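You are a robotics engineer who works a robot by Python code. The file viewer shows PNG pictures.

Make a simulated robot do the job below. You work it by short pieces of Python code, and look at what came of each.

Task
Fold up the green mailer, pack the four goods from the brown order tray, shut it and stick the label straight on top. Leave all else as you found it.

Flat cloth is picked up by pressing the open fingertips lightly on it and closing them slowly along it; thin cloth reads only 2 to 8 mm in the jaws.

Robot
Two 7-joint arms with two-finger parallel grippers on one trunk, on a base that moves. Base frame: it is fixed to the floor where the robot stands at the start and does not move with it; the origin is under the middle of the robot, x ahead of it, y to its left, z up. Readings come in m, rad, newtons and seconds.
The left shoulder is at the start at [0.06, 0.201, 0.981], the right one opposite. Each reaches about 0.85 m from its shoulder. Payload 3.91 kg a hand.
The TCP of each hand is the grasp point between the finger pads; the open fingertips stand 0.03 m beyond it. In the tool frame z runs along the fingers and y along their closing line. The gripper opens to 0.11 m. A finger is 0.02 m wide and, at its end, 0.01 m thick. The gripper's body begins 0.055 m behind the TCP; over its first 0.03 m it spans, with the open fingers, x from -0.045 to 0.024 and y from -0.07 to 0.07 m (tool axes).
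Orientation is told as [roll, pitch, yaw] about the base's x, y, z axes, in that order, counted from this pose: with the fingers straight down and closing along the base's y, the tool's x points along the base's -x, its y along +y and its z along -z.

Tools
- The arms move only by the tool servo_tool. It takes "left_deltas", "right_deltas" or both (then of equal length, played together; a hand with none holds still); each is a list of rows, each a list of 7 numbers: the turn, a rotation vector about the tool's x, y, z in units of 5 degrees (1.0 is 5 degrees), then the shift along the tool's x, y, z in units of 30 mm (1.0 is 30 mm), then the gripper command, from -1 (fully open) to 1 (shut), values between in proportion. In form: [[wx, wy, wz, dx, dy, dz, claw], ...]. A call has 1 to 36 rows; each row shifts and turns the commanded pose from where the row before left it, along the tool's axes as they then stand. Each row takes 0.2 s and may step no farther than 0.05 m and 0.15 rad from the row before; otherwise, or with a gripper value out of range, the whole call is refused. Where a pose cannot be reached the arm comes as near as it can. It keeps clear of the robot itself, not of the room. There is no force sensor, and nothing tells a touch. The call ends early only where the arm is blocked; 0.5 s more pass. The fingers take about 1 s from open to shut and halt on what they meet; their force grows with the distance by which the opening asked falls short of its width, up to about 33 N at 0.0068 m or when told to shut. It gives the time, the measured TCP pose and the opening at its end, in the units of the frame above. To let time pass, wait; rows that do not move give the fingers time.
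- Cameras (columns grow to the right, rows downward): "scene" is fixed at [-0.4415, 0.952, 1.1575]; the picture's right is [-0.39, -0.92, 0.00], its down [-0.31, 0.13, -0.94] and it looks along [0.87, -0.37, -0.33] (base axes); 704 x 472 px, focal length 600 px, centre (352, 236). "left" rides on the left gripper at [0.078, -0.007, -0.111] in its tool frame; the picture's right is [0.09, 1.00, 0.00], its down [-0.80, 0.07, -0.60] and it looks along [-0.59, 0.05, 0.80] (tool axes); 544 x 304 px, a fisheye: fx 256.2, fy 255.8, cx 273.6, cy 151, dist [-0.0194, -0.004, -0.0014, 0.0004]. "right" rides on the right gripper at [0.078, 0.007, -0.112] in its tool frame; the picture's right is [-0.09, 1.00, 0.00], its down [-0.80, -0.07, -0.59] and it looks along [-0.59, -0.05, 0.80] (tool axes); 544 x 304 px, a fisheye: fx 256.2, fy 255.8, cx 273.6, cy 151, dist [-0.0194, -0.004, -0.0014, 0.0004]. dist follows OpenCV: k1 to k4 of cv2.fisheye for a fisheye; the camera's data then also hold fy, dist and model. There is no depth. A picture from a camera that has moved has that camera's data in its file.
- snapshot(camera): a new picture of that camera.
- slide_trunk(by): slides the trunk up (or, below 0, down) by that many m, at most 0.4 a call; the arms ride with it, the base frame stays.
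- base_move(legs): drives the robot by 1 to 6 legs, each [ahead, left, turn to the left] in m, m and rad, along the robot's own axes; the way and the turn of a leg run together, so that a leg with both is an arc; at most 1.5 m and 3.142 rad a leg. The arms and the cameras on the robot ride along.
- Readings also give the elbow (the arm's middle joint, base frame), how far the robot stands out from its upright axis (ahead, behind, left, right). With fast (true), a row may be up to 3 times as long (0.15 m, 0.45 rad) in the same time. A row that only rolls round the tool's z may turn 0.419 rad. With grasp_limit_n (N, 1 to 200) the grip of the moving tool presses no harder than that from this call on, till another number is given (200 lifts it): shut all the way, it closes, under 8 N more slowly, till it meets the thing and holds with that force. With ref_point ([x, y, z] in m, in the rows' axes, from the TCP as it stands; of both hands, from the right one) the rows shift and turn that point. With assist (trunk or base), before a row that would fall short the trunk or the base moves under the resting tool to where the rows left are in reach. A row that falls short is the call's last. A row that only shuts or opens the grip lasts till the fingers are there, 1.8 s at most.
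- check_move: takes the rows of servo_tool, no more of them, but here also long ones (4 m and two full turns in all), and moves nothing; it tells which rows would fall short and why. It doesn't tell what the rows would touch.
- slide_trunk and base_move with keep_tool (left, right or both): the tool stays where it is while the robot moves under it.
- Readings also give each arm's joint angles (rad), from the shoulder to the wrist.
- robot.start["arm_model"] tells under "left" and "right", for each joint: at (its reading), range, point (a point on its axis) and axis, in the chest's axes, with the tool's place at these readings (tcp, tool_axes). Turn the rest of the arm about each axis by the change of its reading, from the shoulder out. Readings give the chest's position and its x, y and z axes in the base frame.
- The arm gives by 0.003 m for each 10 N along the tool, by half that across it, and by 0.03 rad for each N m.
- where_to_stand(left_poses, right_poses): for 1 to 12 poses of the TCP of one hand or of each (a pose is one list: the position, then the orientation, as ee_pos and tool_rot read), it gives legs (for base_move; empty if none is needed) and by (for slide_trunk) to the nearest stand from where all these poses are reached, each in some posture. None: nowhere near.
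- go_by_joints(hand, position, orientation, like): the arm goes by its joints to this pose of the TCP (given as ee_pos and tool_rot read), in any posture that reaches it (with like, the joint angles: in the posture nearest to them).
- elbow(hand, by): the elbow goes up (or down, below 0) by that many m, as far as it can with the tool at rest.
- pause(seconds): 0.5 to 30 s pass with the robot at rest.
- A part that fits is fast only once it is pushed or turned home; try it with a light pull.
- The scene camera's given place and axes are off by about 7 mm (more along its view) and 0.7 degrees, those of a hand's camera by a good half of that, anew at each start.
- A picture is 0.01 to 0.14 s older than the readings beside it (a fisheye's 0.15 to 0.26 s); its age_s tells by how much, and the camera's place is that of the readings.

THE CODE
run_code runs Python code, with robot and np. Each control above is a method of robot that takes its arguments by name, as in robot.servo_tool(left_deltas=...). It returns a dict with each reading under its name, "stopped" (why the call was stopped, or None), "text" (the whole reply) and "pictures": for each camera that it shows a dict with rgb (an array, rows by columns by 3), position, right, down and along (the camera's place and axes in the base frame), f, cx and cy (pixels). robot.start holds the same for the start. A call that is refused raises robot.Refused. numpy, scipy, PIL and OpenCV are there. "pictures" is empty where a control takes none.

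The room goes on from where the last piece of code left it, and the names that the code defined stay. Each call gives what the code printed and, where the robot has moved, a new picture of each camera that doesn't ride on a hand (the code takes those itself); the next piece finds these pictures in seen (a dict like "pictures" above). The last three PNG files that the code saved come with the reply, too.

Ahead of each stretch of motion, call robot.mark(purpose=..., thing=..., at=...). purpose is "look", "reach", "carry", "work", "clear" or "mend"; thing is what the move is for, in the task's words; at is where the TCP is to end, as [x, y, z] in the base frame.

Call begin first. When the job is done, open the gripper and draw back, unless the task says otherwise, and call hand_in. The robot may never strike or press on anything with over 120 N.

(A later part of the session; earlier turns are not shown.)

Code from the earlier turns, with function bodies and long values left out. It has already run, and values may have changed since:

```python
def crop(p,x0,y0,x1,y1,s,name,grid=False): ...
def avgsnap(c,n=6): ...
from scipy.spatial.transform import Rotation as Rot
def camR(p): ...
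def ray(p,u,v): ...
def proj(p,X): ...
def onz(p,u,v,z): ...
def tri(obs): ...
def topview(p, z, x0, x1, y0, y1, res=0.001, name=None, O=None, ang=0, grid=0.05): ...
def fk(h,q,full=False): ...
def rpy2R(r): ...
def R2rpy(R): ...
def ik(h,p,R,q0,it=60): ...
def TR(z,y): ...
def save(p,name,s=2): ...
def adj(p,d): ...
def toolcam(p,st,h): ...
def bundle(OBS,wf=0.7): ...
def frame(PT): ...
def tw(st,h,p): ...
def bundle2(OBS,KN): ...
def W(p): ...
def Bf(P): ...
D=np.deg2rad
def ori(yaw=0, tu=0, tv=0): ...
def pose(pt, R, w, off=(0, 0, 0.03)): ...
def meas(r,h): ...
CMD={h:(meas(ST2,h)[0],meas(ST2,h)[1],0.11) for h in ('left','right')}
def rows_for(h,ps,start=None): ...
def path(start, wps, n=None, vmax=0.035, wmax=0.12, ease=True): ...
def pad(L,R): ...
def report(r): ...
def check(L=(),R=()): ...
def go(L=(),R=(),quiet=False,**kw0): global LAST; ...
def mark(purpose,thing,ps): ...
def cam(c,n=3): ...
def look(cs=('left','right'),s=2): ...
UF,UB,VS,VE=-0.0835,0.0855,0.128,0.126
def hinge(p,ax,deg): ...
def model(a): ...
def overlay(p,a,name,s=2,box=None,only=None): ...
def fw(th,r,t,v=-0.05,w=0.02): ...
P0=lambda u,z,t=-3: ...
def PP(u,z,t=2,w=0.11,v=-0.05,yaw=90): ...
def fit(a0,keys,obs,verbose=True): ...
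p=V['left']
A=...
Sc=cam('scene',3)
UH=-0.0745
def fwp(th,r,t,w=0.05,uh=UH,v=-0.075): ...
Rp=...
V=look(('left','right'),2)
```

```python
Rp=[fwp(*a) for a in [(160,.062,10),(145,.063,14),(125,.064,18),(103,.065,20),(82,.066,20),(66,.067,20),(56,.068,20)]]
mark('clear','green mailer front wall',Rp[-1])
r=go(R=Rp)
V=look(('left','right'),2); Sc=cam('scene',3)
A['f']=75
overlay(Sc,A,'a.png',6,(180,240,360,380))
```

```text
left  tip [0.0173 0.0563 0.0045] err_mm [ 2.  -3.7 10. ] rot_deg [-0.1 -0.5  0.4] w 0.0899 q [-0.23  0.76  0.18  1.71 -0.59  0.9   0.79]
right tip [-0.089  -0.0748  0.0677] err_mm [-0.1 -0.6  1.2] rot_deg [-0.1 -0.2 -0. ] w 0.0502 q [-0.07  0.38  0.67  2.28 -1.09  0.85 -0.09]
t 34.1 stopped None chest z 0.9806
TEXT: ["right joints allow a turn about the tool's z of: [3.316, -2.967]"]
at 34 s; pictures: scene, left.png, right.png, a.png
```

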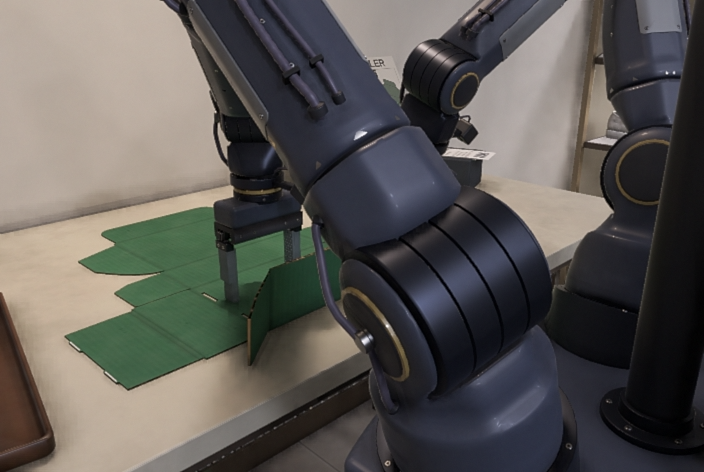

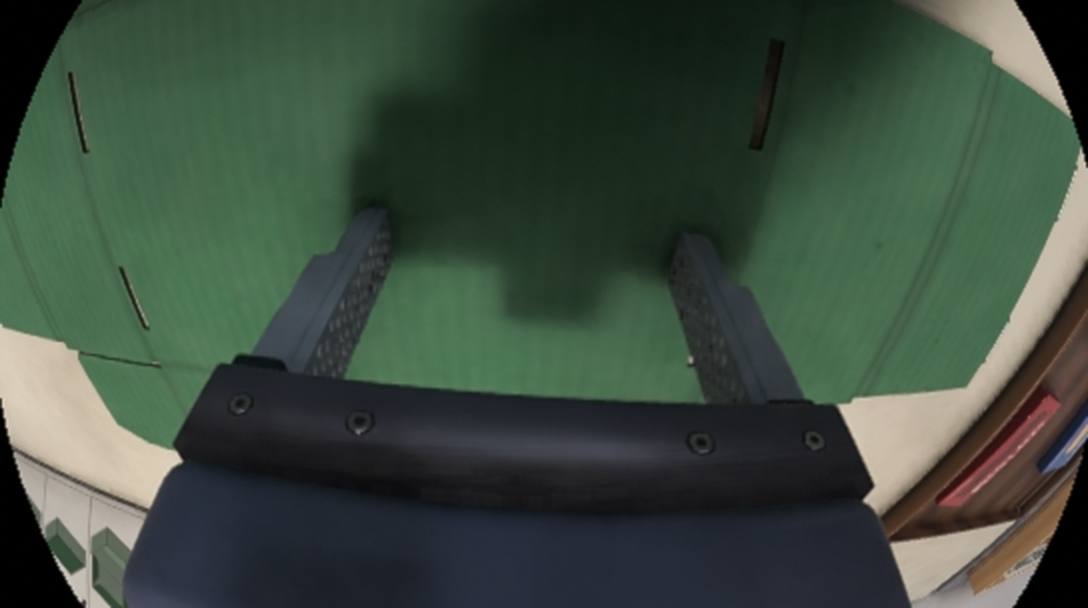

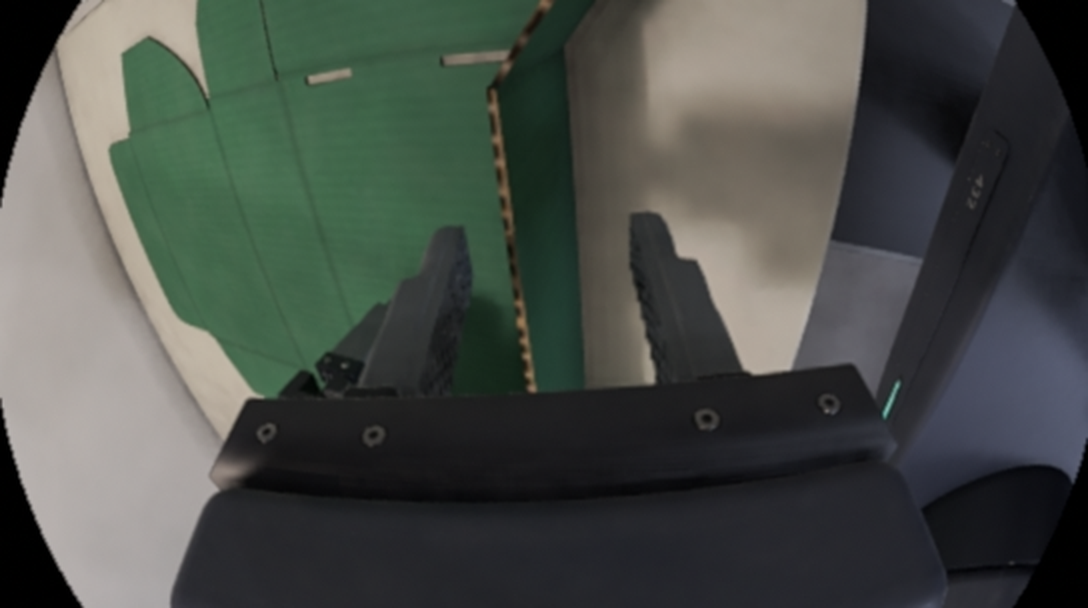

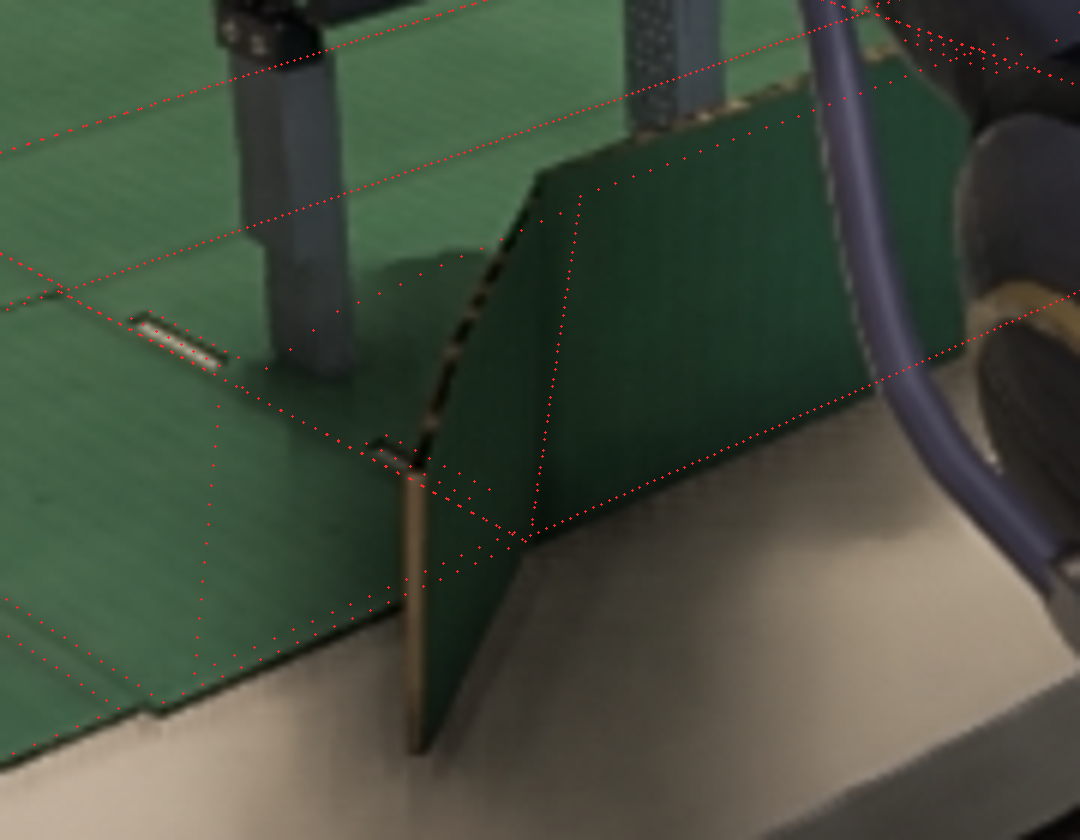

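```python
A.update(efL=-40,efR=-40,f=85)
A=fit(A,['f','efL'],[(Sc,'efL',1,249,364.8),(Sc,'efL',2,249.2,317),(Sc,'f',5,269.5,268.7),(V['right'],'f',1,245.5,44.5)])
A['efR']=A['efL']
overlay(Sc,A,'a.png',6,(180,240,360,380)); overlay(V['right'],A,'b.png',3)
print(model(A)['efR'],model(A)['f'])
```

```text
{'f': 83.0475, 'efL': -36.1672} res [-0.4  1.5  0.2  0.1  0.3 -1.  -0.5 -2.3]
[[-0.0723 -0.1303  0.0045]
 [-0.1162 -0.1957 -0.0012]
 [-0.1237 -0.196   0.0609]
 [-0.1118 -0.1762  0.074 ]
 [-0.0817 -0.1306  0.0819]] [[-0.0719 -0.1303  0.0015]
 [-0.082  -0.1306  0.0839]
 [-0.0862 -0.0157  0.0839]
 [-0.0852 -0.0047  0.073 ]
 [-0.087   0.0063  0.0839]
 [-0.0912  0.1212  0.0839]
 [-0.0812  0.1216  0.0015]]
at 34 s; pictures: a.png, b.png
```

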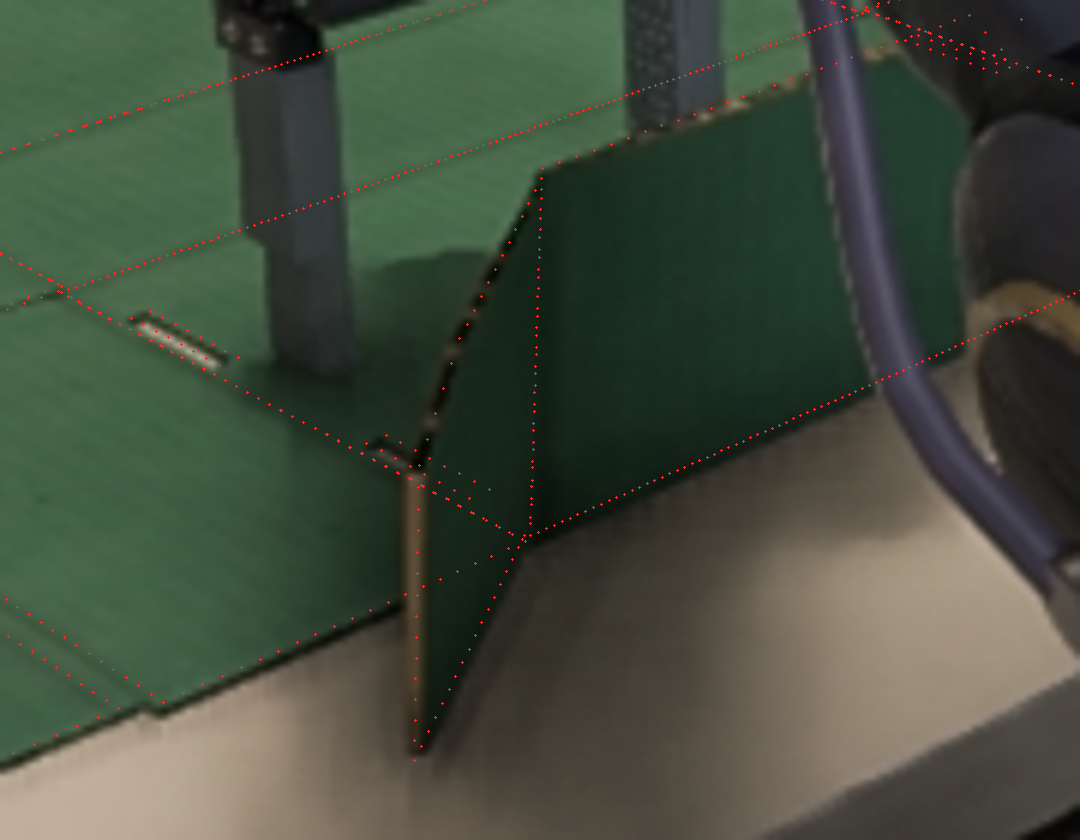

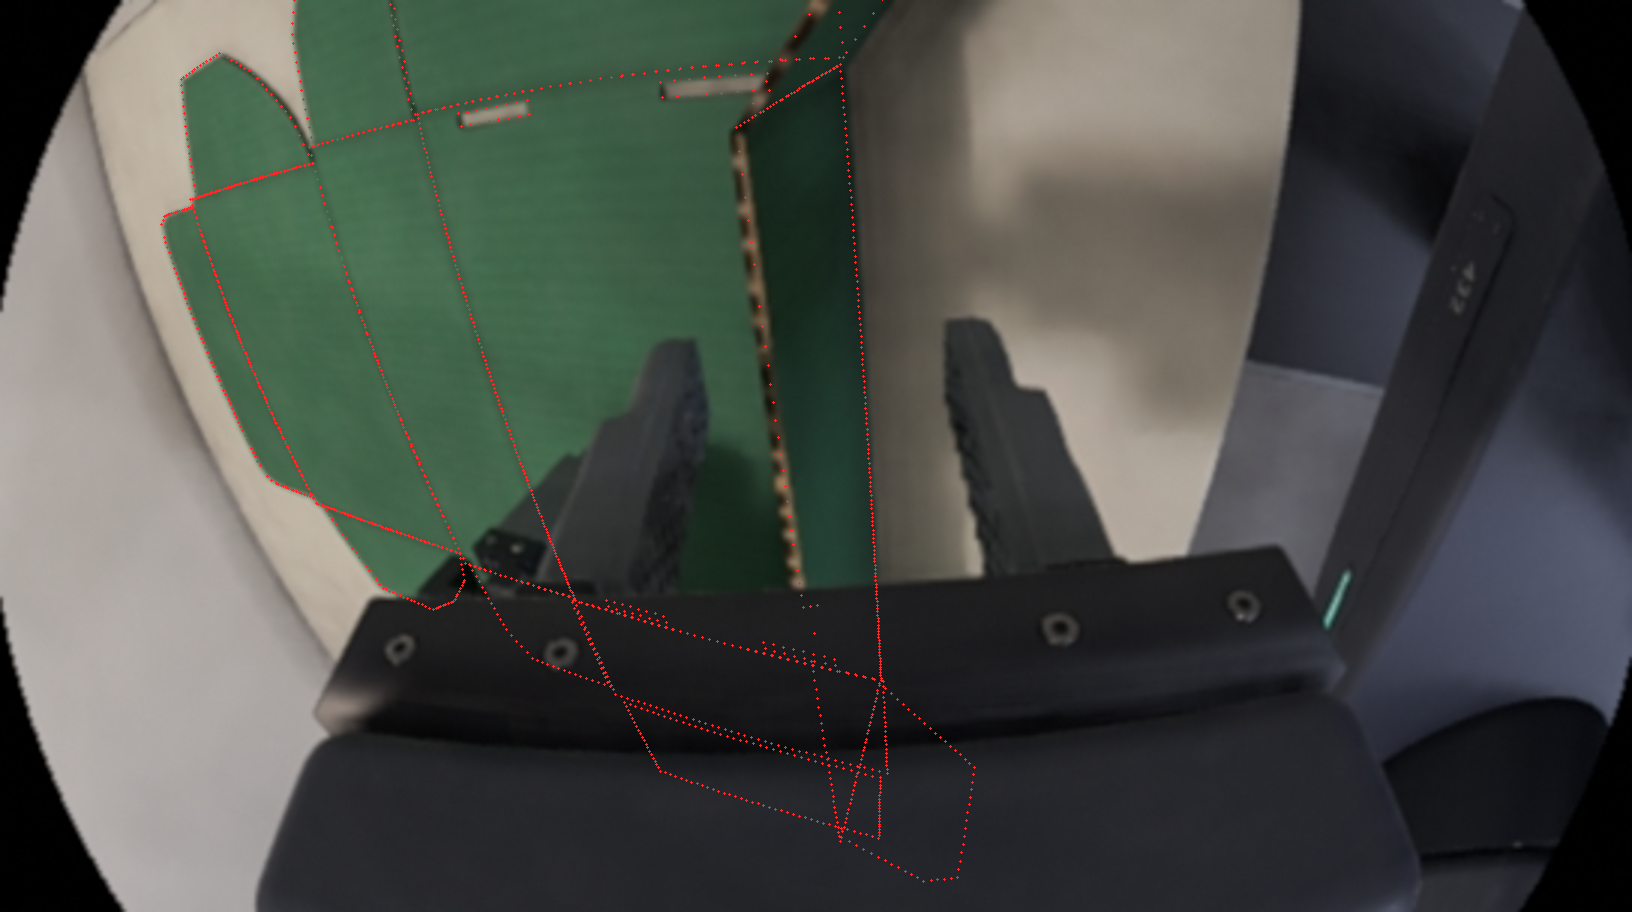

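```python
def FF(u,v,z,w,yaw=92,tu=0,tv=0): return pose((u,v,z),ori(yaw,tu,tv),w,off=(0,-(w/2+0.005),0.03))
def ear(psi,rho=0.052,z=0.04,w=0.07): return FF(-0.077+rho*np.sin(D(psi)),-0.130-rho*np.cos(D(psi)),z,w)
R1_=path(CMD['right'],[FF(-0.068,-0.088,0.102,0.055,tu=16),FF(-0.115,-0.135,0.098,0.065,tu=6),ear(-64,z=0.07),ear(-60,z=0.042)],vmax=0.03)
R2_=[ear(p) for p in (-42,-18,8,34,60,86,110,130,143)]
pin=lambda w:pose((-0.070,-0.084,0.04),ori(92),w)
R3_=[pin(0.05),pin(0.03),pin(0.0),pin(0.0)]
check(R=R1_+R2_+R3_)
mark('reach','green mailer right front ear',R1_[-1]); r=go(R=R1_,quiet=True)
mark('work','green mailer right front ear',R3_[-1]); r=go(R=R2_+R3_,grasp_limit_n=8)
V=look(('left','right'),2)
```

```text
20 rows: every row is in reach
left  tip [0.0178 0.0583 0.0017] err_mm [ 2.5 -1.7  7.2] rot_deg [ 0.  -0.5  0.2] w 0.0898 q [-0.23  0.75  0.18  1.71 -0.59  0.9   0.78]
right tip [-0.0714 -0.0845  0.0395] err_mm [-1.3 -0.5 -0.5] rot_deg [-0.1  0.1  0.1] w 0.0001 q [ 0.04  0.57  0.61  2.02 -0.76  0.99 -0.54]
t 42.0 stopped None chest z 0.9806
TEXT: ["right joints allow a turn about the tool's z of: [5.236, -2.793]"]
at 42 s; pictures: scene, left.png, right.png
```

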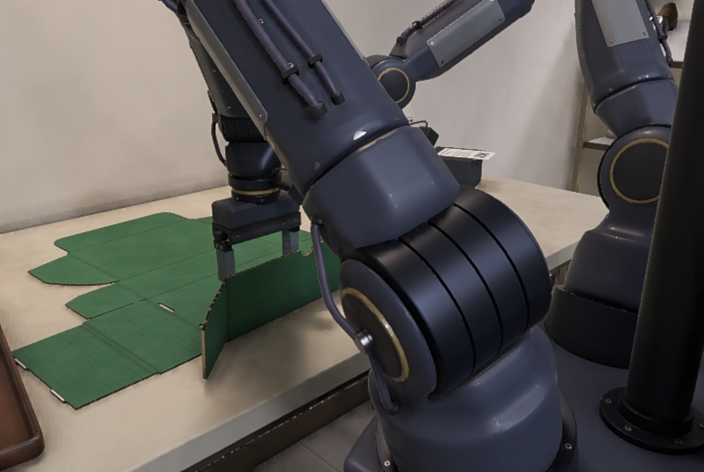

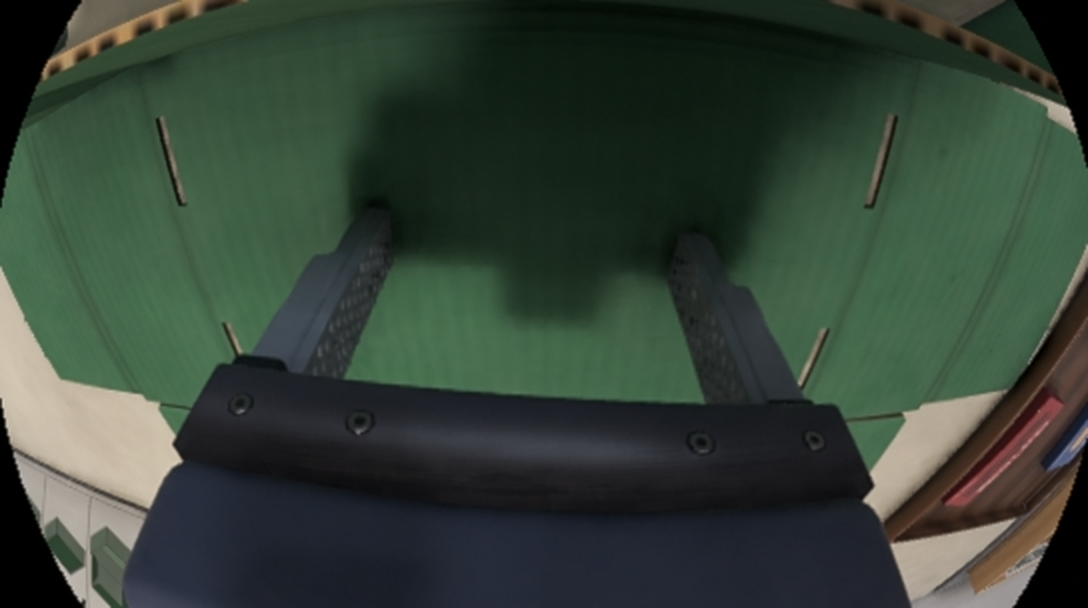

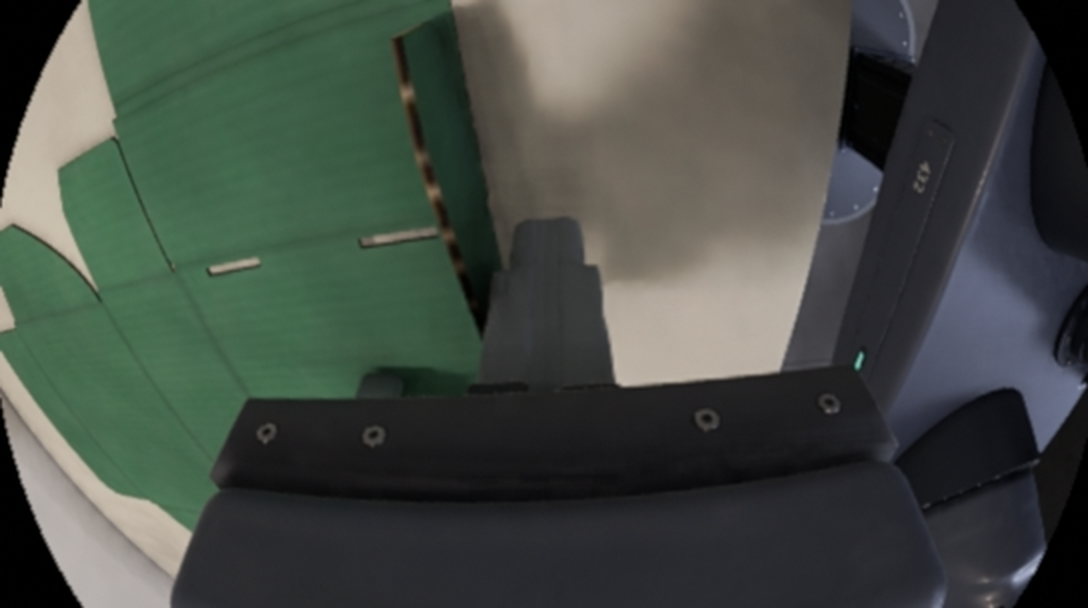

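```python
Sc=cam('scene',4); p=V['left']; q=V['right']
A.update(du=0.035,dv=0.05,efR=5)
A=fit(A,['du','dv','yaw'],[(p,'slotRF',None,85.5,80),(p,'slotLF',None,440,80),(q,'slotRB',None,116.5,133),(Sc,'iL',1,76,408.5),(Sc,'iL',2,11.5,351)])
A=fit(A,['f','efL','efR'],[(Sc,'efL',1,205,378),(Sc,'efL',2,202,326),(Sc,'f',5,225,279),(q,'efR',2,198.5,19)])
overlay(Sc,A,'a.png',4,(0,190,360,420)); overlay(V['right'],A,'b.png',3); crop(q,170,0,300,190,7,'c.png',10)
```

```text
{'du': 0.0241, 'dv': 0.0535, 'yaw': 4.8474} res [ 0.7 -0.6 -0.9 -0.7 -0.6  0.5  0.2 -1.4 -1.   0.2]
{'f': 85.6167, 'efL': -35.8466, 'efR': 3.0029} res [-0.4  0.9  0.2  0.8 -0.3 -3.1 -0.1 -0.3]
at 42 s; pictures: a.png, b.png, c.png
```

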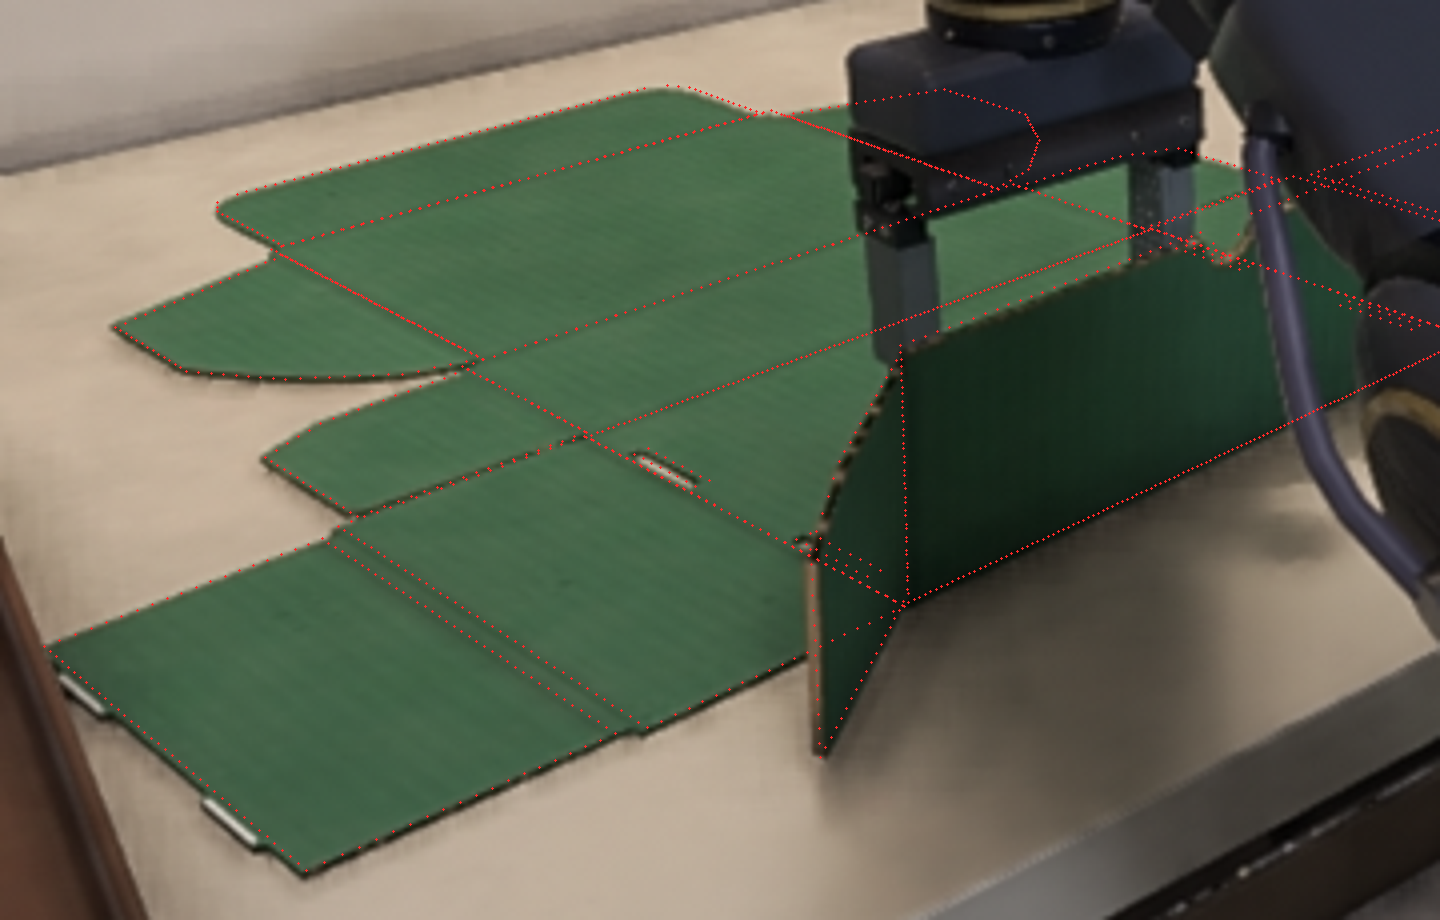

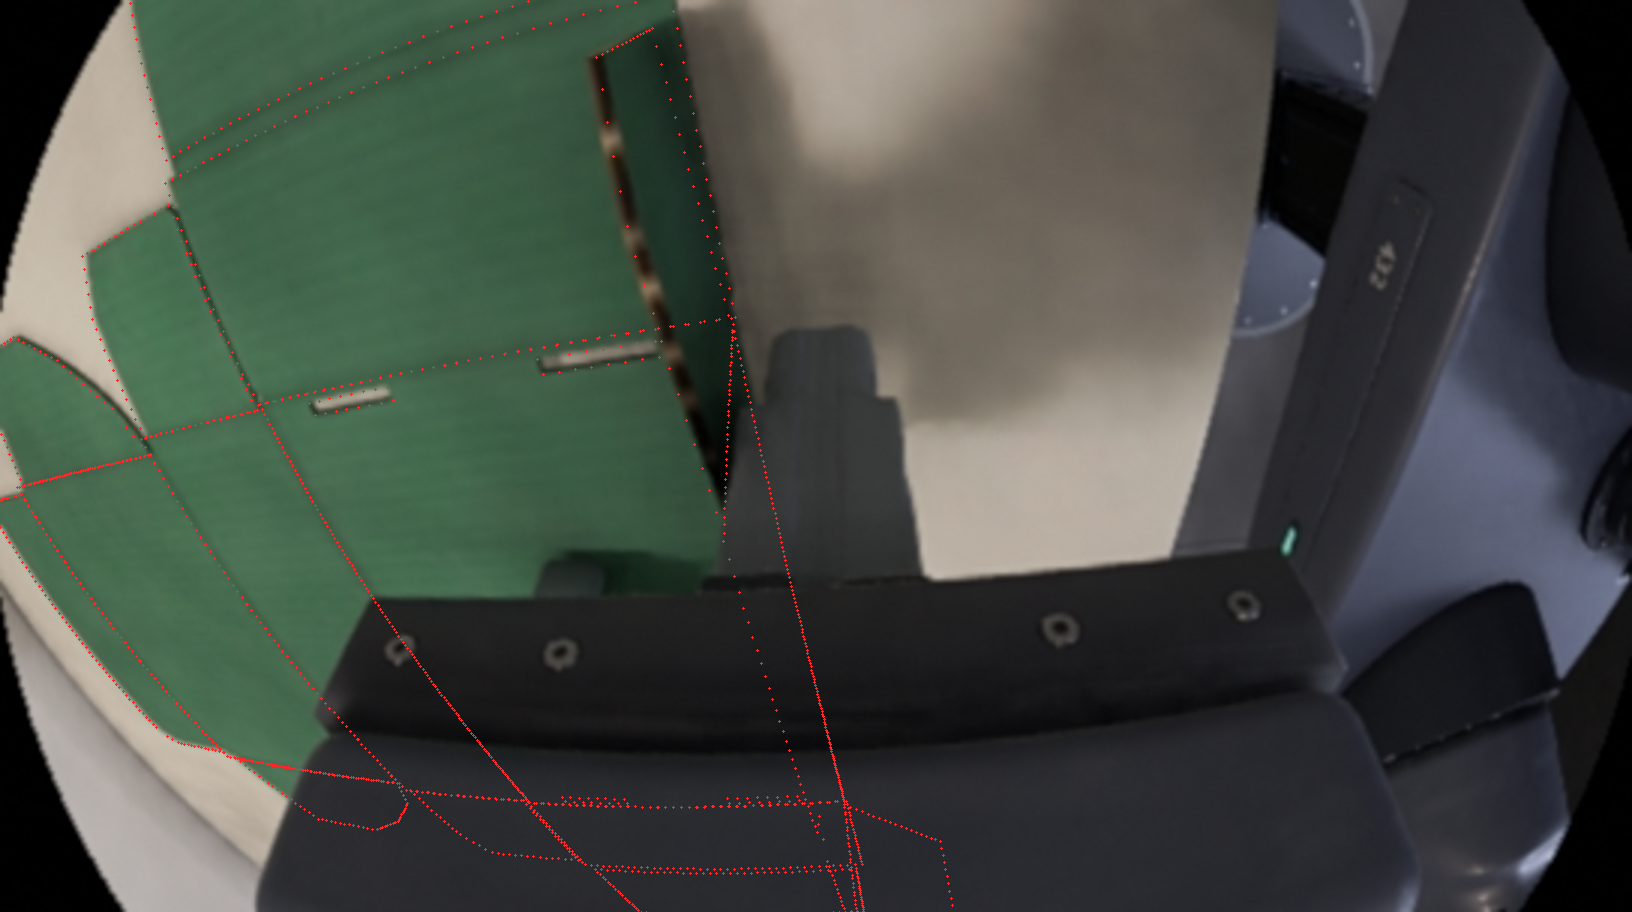

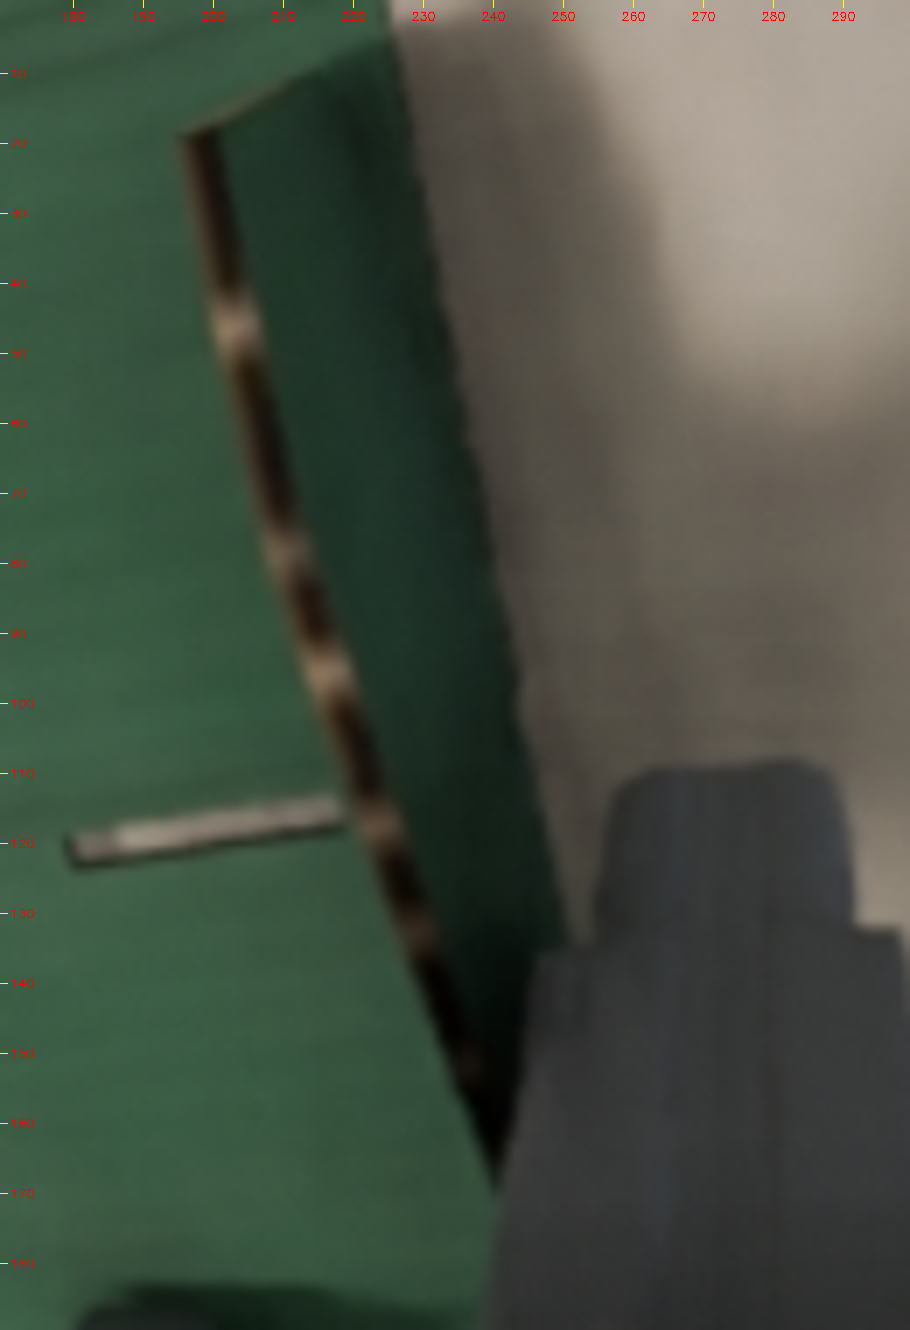

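```python
def BT(a):
    return Rot.from_euler('z',D(a['yaw'])).as_matrix(),np.array([a['du'],a['dv'],0.])
def inB(ps,a):
    R,t=BT(a); return (R@ps[0]+t,R@ps[1],ps[2])
# resync the left command with what it read in free air
OFFL=np.array([-0.0016,-0.0032,0.0015])
def resync(h,off):
    p,R,w=CMD[h]; CMD[h]=(p+off,R,w)
resync('left',OFFL)
A2=dict(A); A2.update(du=-0.03,dv=-0.02,yaw=0.)
pinB=lambda z,a:inB(pose((0.012,0.058,z),ori(),0.09),a)
cl=CMD['left']
L1_=path(cl,[(cl[0]+[0.002,0.006,0.014],cl[1],0.09),pinB(0.012,A),pinB(-0.001,A)],vmax=0.02)
L2_=path(L1_[-1],[pinB(-0.001,A2)],vmax=0.02)+[pinB(-0.003,A2)]
def ear(psi,rho=0.06,z=0.014,w=0.07,a=None): return inB(FF(UF+rho*np.sin(D(psi)),-VE-rho*np.cos(D(psi)),z,w,yaw=90,tu=3),a or A2)
R1_=path(CMD['right'],[FF(-0.105,-0.125,0.04,0.04,yaw=90),ear(-32,z=0.03)],n=len(L1_)+3)
R1_+=path(R1_[-1],[ear(-24)],n=len(L2_)-3)
check(L1_+L2_,R1_)
mark('mend','green mailer',L2_[-1]); r=go(L1_+L2_,R1_,grasp_limit_n=200)
V=look(('left','right'),2); Sc=cam('scene',3)
overlay(V['right'],A2,'a.png',3)
```

```text
12 rows: every row is in reach
left  tip [-0.0144  0.0393  0.0027] err_mm [3.5 1.3 5.7] rot_deg [-0.1 -0.2  0.5] w 0.0898 q [-0.28  0.73  0.2   1.8  -0.6   0.87  0.88]
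right tip [-0.1775 -0.2014  0.0131] err_mm [ 0.3 -0.6  1.2] rot_deg [ 0.1 -0.2  0.2] w 0.0696 q [ 0.36  0.15  0.55  2.52 -0.76  0.65 -0.74]
t 45.1 stopped None chest z 0.9809
TEXT: ["left joints allow a turn about the tool's z of: [4.189, -3.491]", "right joints allow a turn about the tool's z of: [3.84, -2.793]"]
at 45 s; pictures: scene, left.png, right.png, a.png
```

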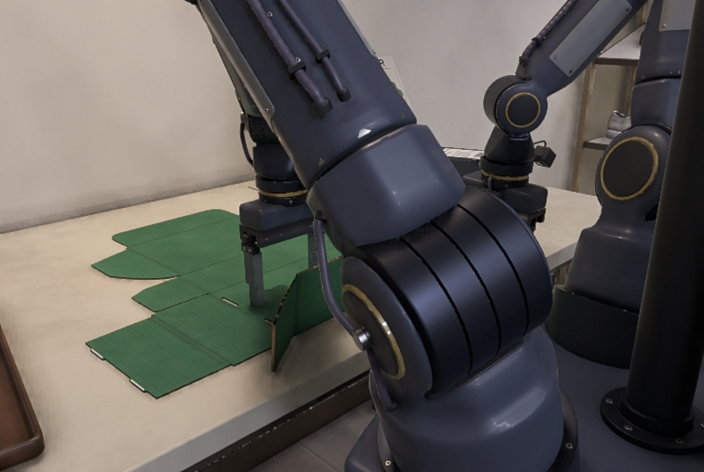

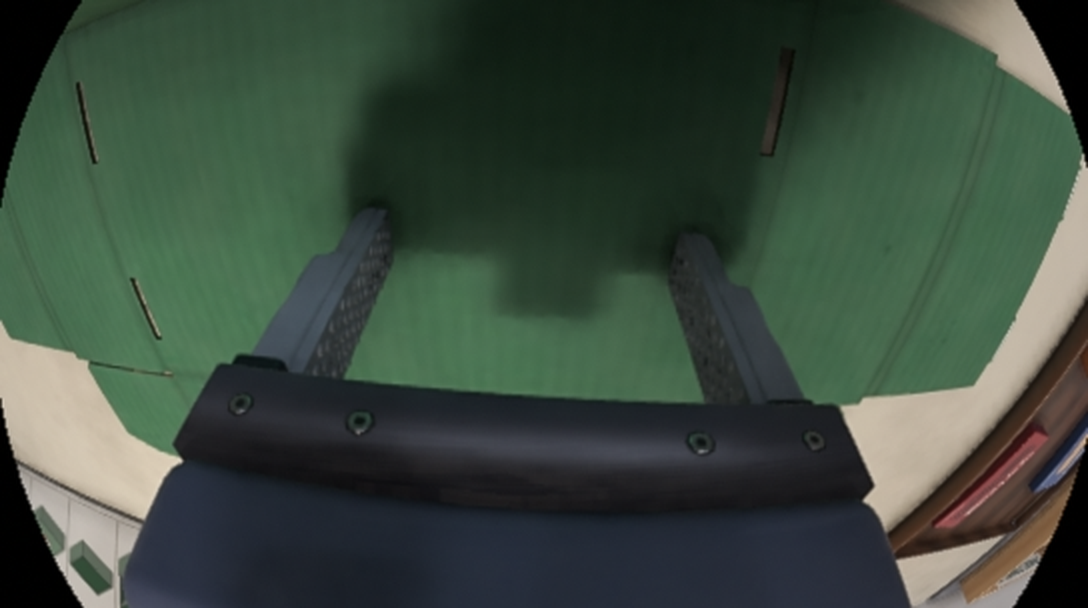

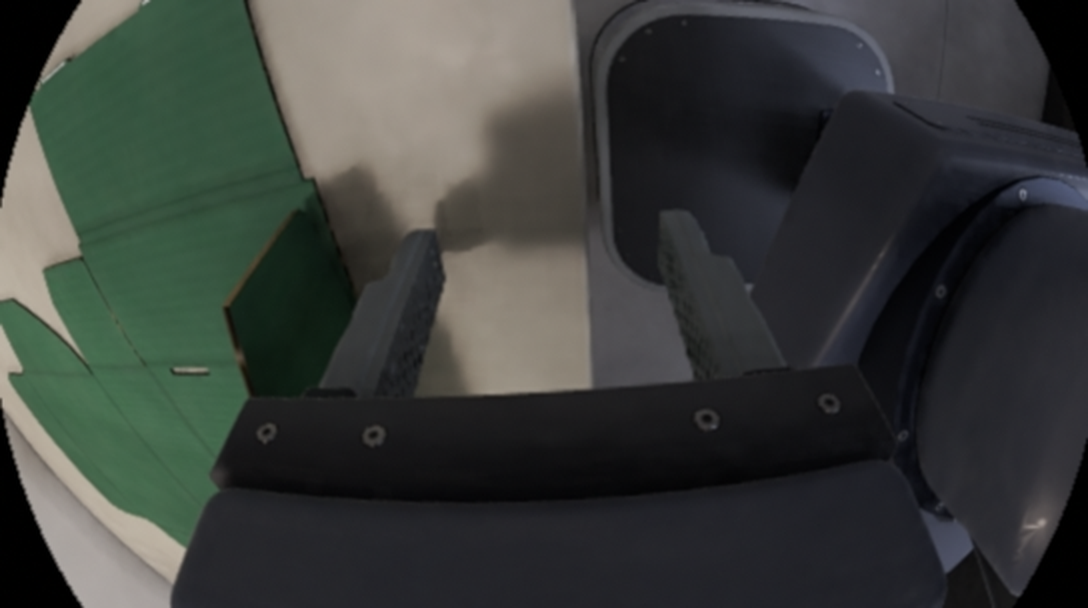

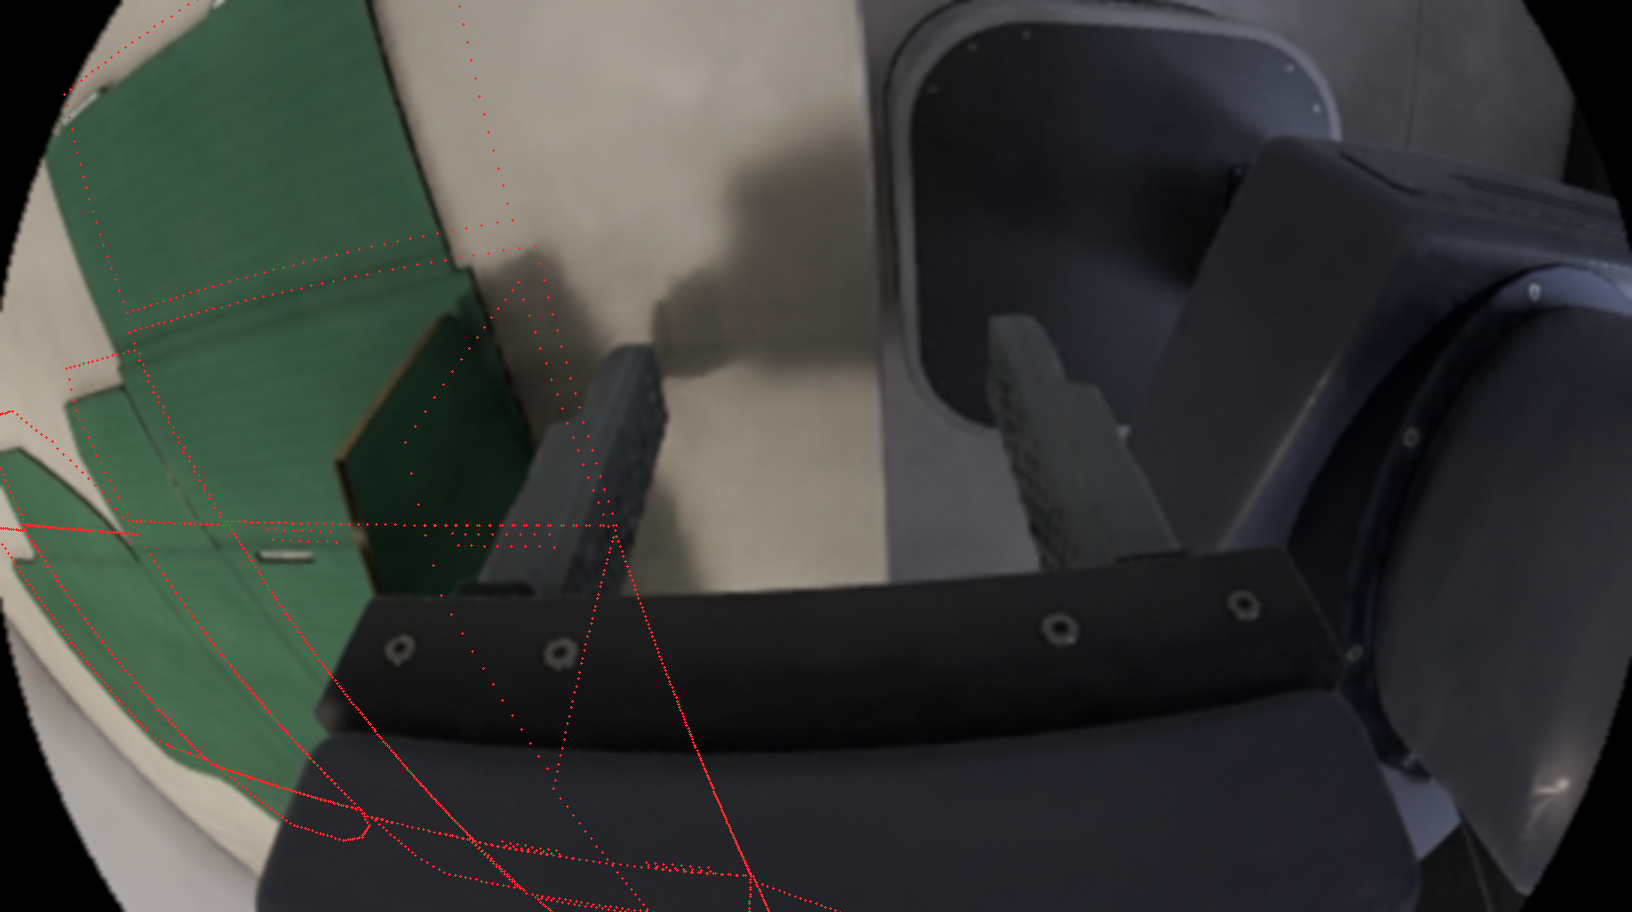

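```python
p=V['left']; q=V['right']
A=fit(A2,['du','dv','yaw'],[(p,'slotRF',None,43,61),(p,'slotRB',None,72.5,154),(p,'slotLF',None,388,50.5),(p,'iL',2,486.5,192),(q,'slotRB',None,94.8,185),(Sc,'iL',1,157,398),(Sc,'iL',2,85,343)])
A=fit(A,['f','efL','efR'],[(Sc,'efL',1,274,371),(Sc,'efL',2,274,321),(Sc,'f',5,298,275),(q,'efR',2,112.8,153),(q,'efR',1,147,105)])
overlay(Sc,A,'a.png',4,(40,190,400,420)); overlay(V['right'],A,'b.png',3)
```

```text
{'du': -0.0218, 'dv': -0.0128, 'yaw': 3.2011} res [ 1.   0.2  1.4 -0.2 -0.1 -1.  -0.6 -1.   0.3 -0.6 -0.5 -1.6 -0.1 -1.2]
{'f': 82.0141, 'efL': -32.0958, 'efR': 4.7449} res [-1.8  1.9  0.9  2.4 -0.9 -2.3 -1.5 -0.2  0.5 -3.3]
at 45 s; pictures: a.png, b.png
```

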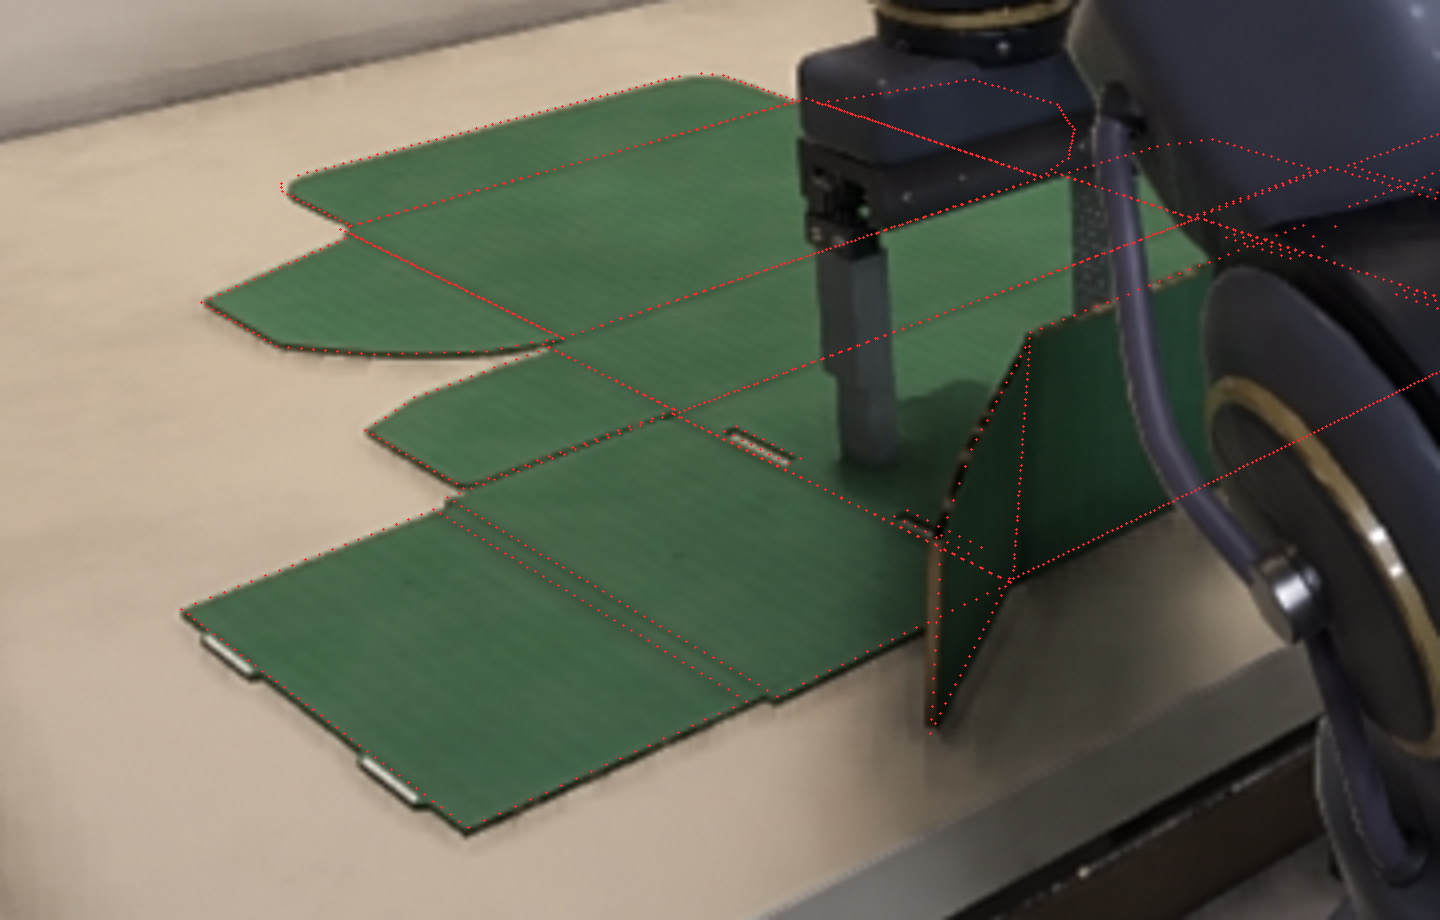

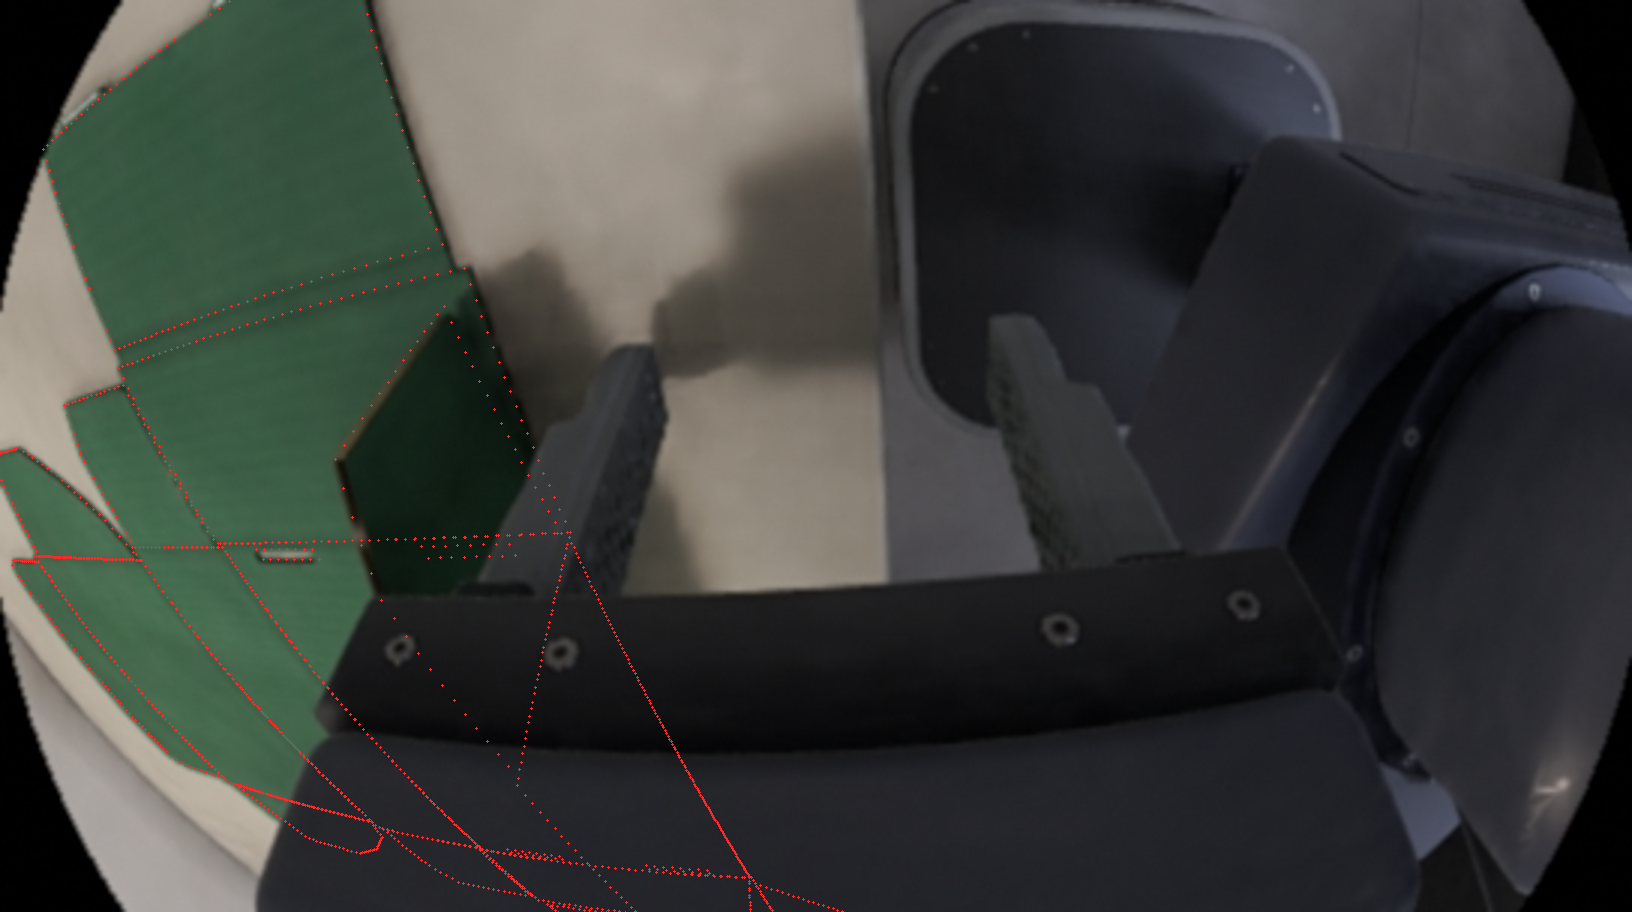

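```python
def ear(psi,rho=0.06,z=0.017,w=0.07,tu=5): return inB(FF(UF+rho*np.sin(D(psi)),-VE-rho*np.cos(D(psi)),z,w,yaw=90,tu=tu),A)
Rp=[ear(p) for p in (-20,-6,8,22,34)]
mark('work','green mailer right front ear',Rp[-1]); r=go(R=Rp)
V=look(('right',),2); Sc=cam('scene',2)
a=dict(A); a['efR']=44; overlay(V['right'],a,'b.png',3)
```

```text
left  tip [-0.0143  0.0393  0.0027] err_mm [3.6 1.3 5.7] rot_deg [-0.1 -0.1  0.5] w 0.0898 q [-0.28  0.73  0.2   1.8  -0.6   0.87  0.88]
right tip [-0.1012 -0.1942  0.0139] err_mm [ 0.6 -0.9  0.4] rot_deg [-0.1  0.1 -0. ] w 0.0695 q [ 0.36  0.33  0.56  2.29 -0.86  0.73 -0.76]
t 46.4 stopped None chest z 0.981
TEXT: ["right joints allow a turn about the tool's z of: [5.585, -2.618]"]
at 47 s; pictures: scene, right.png, b.png
```

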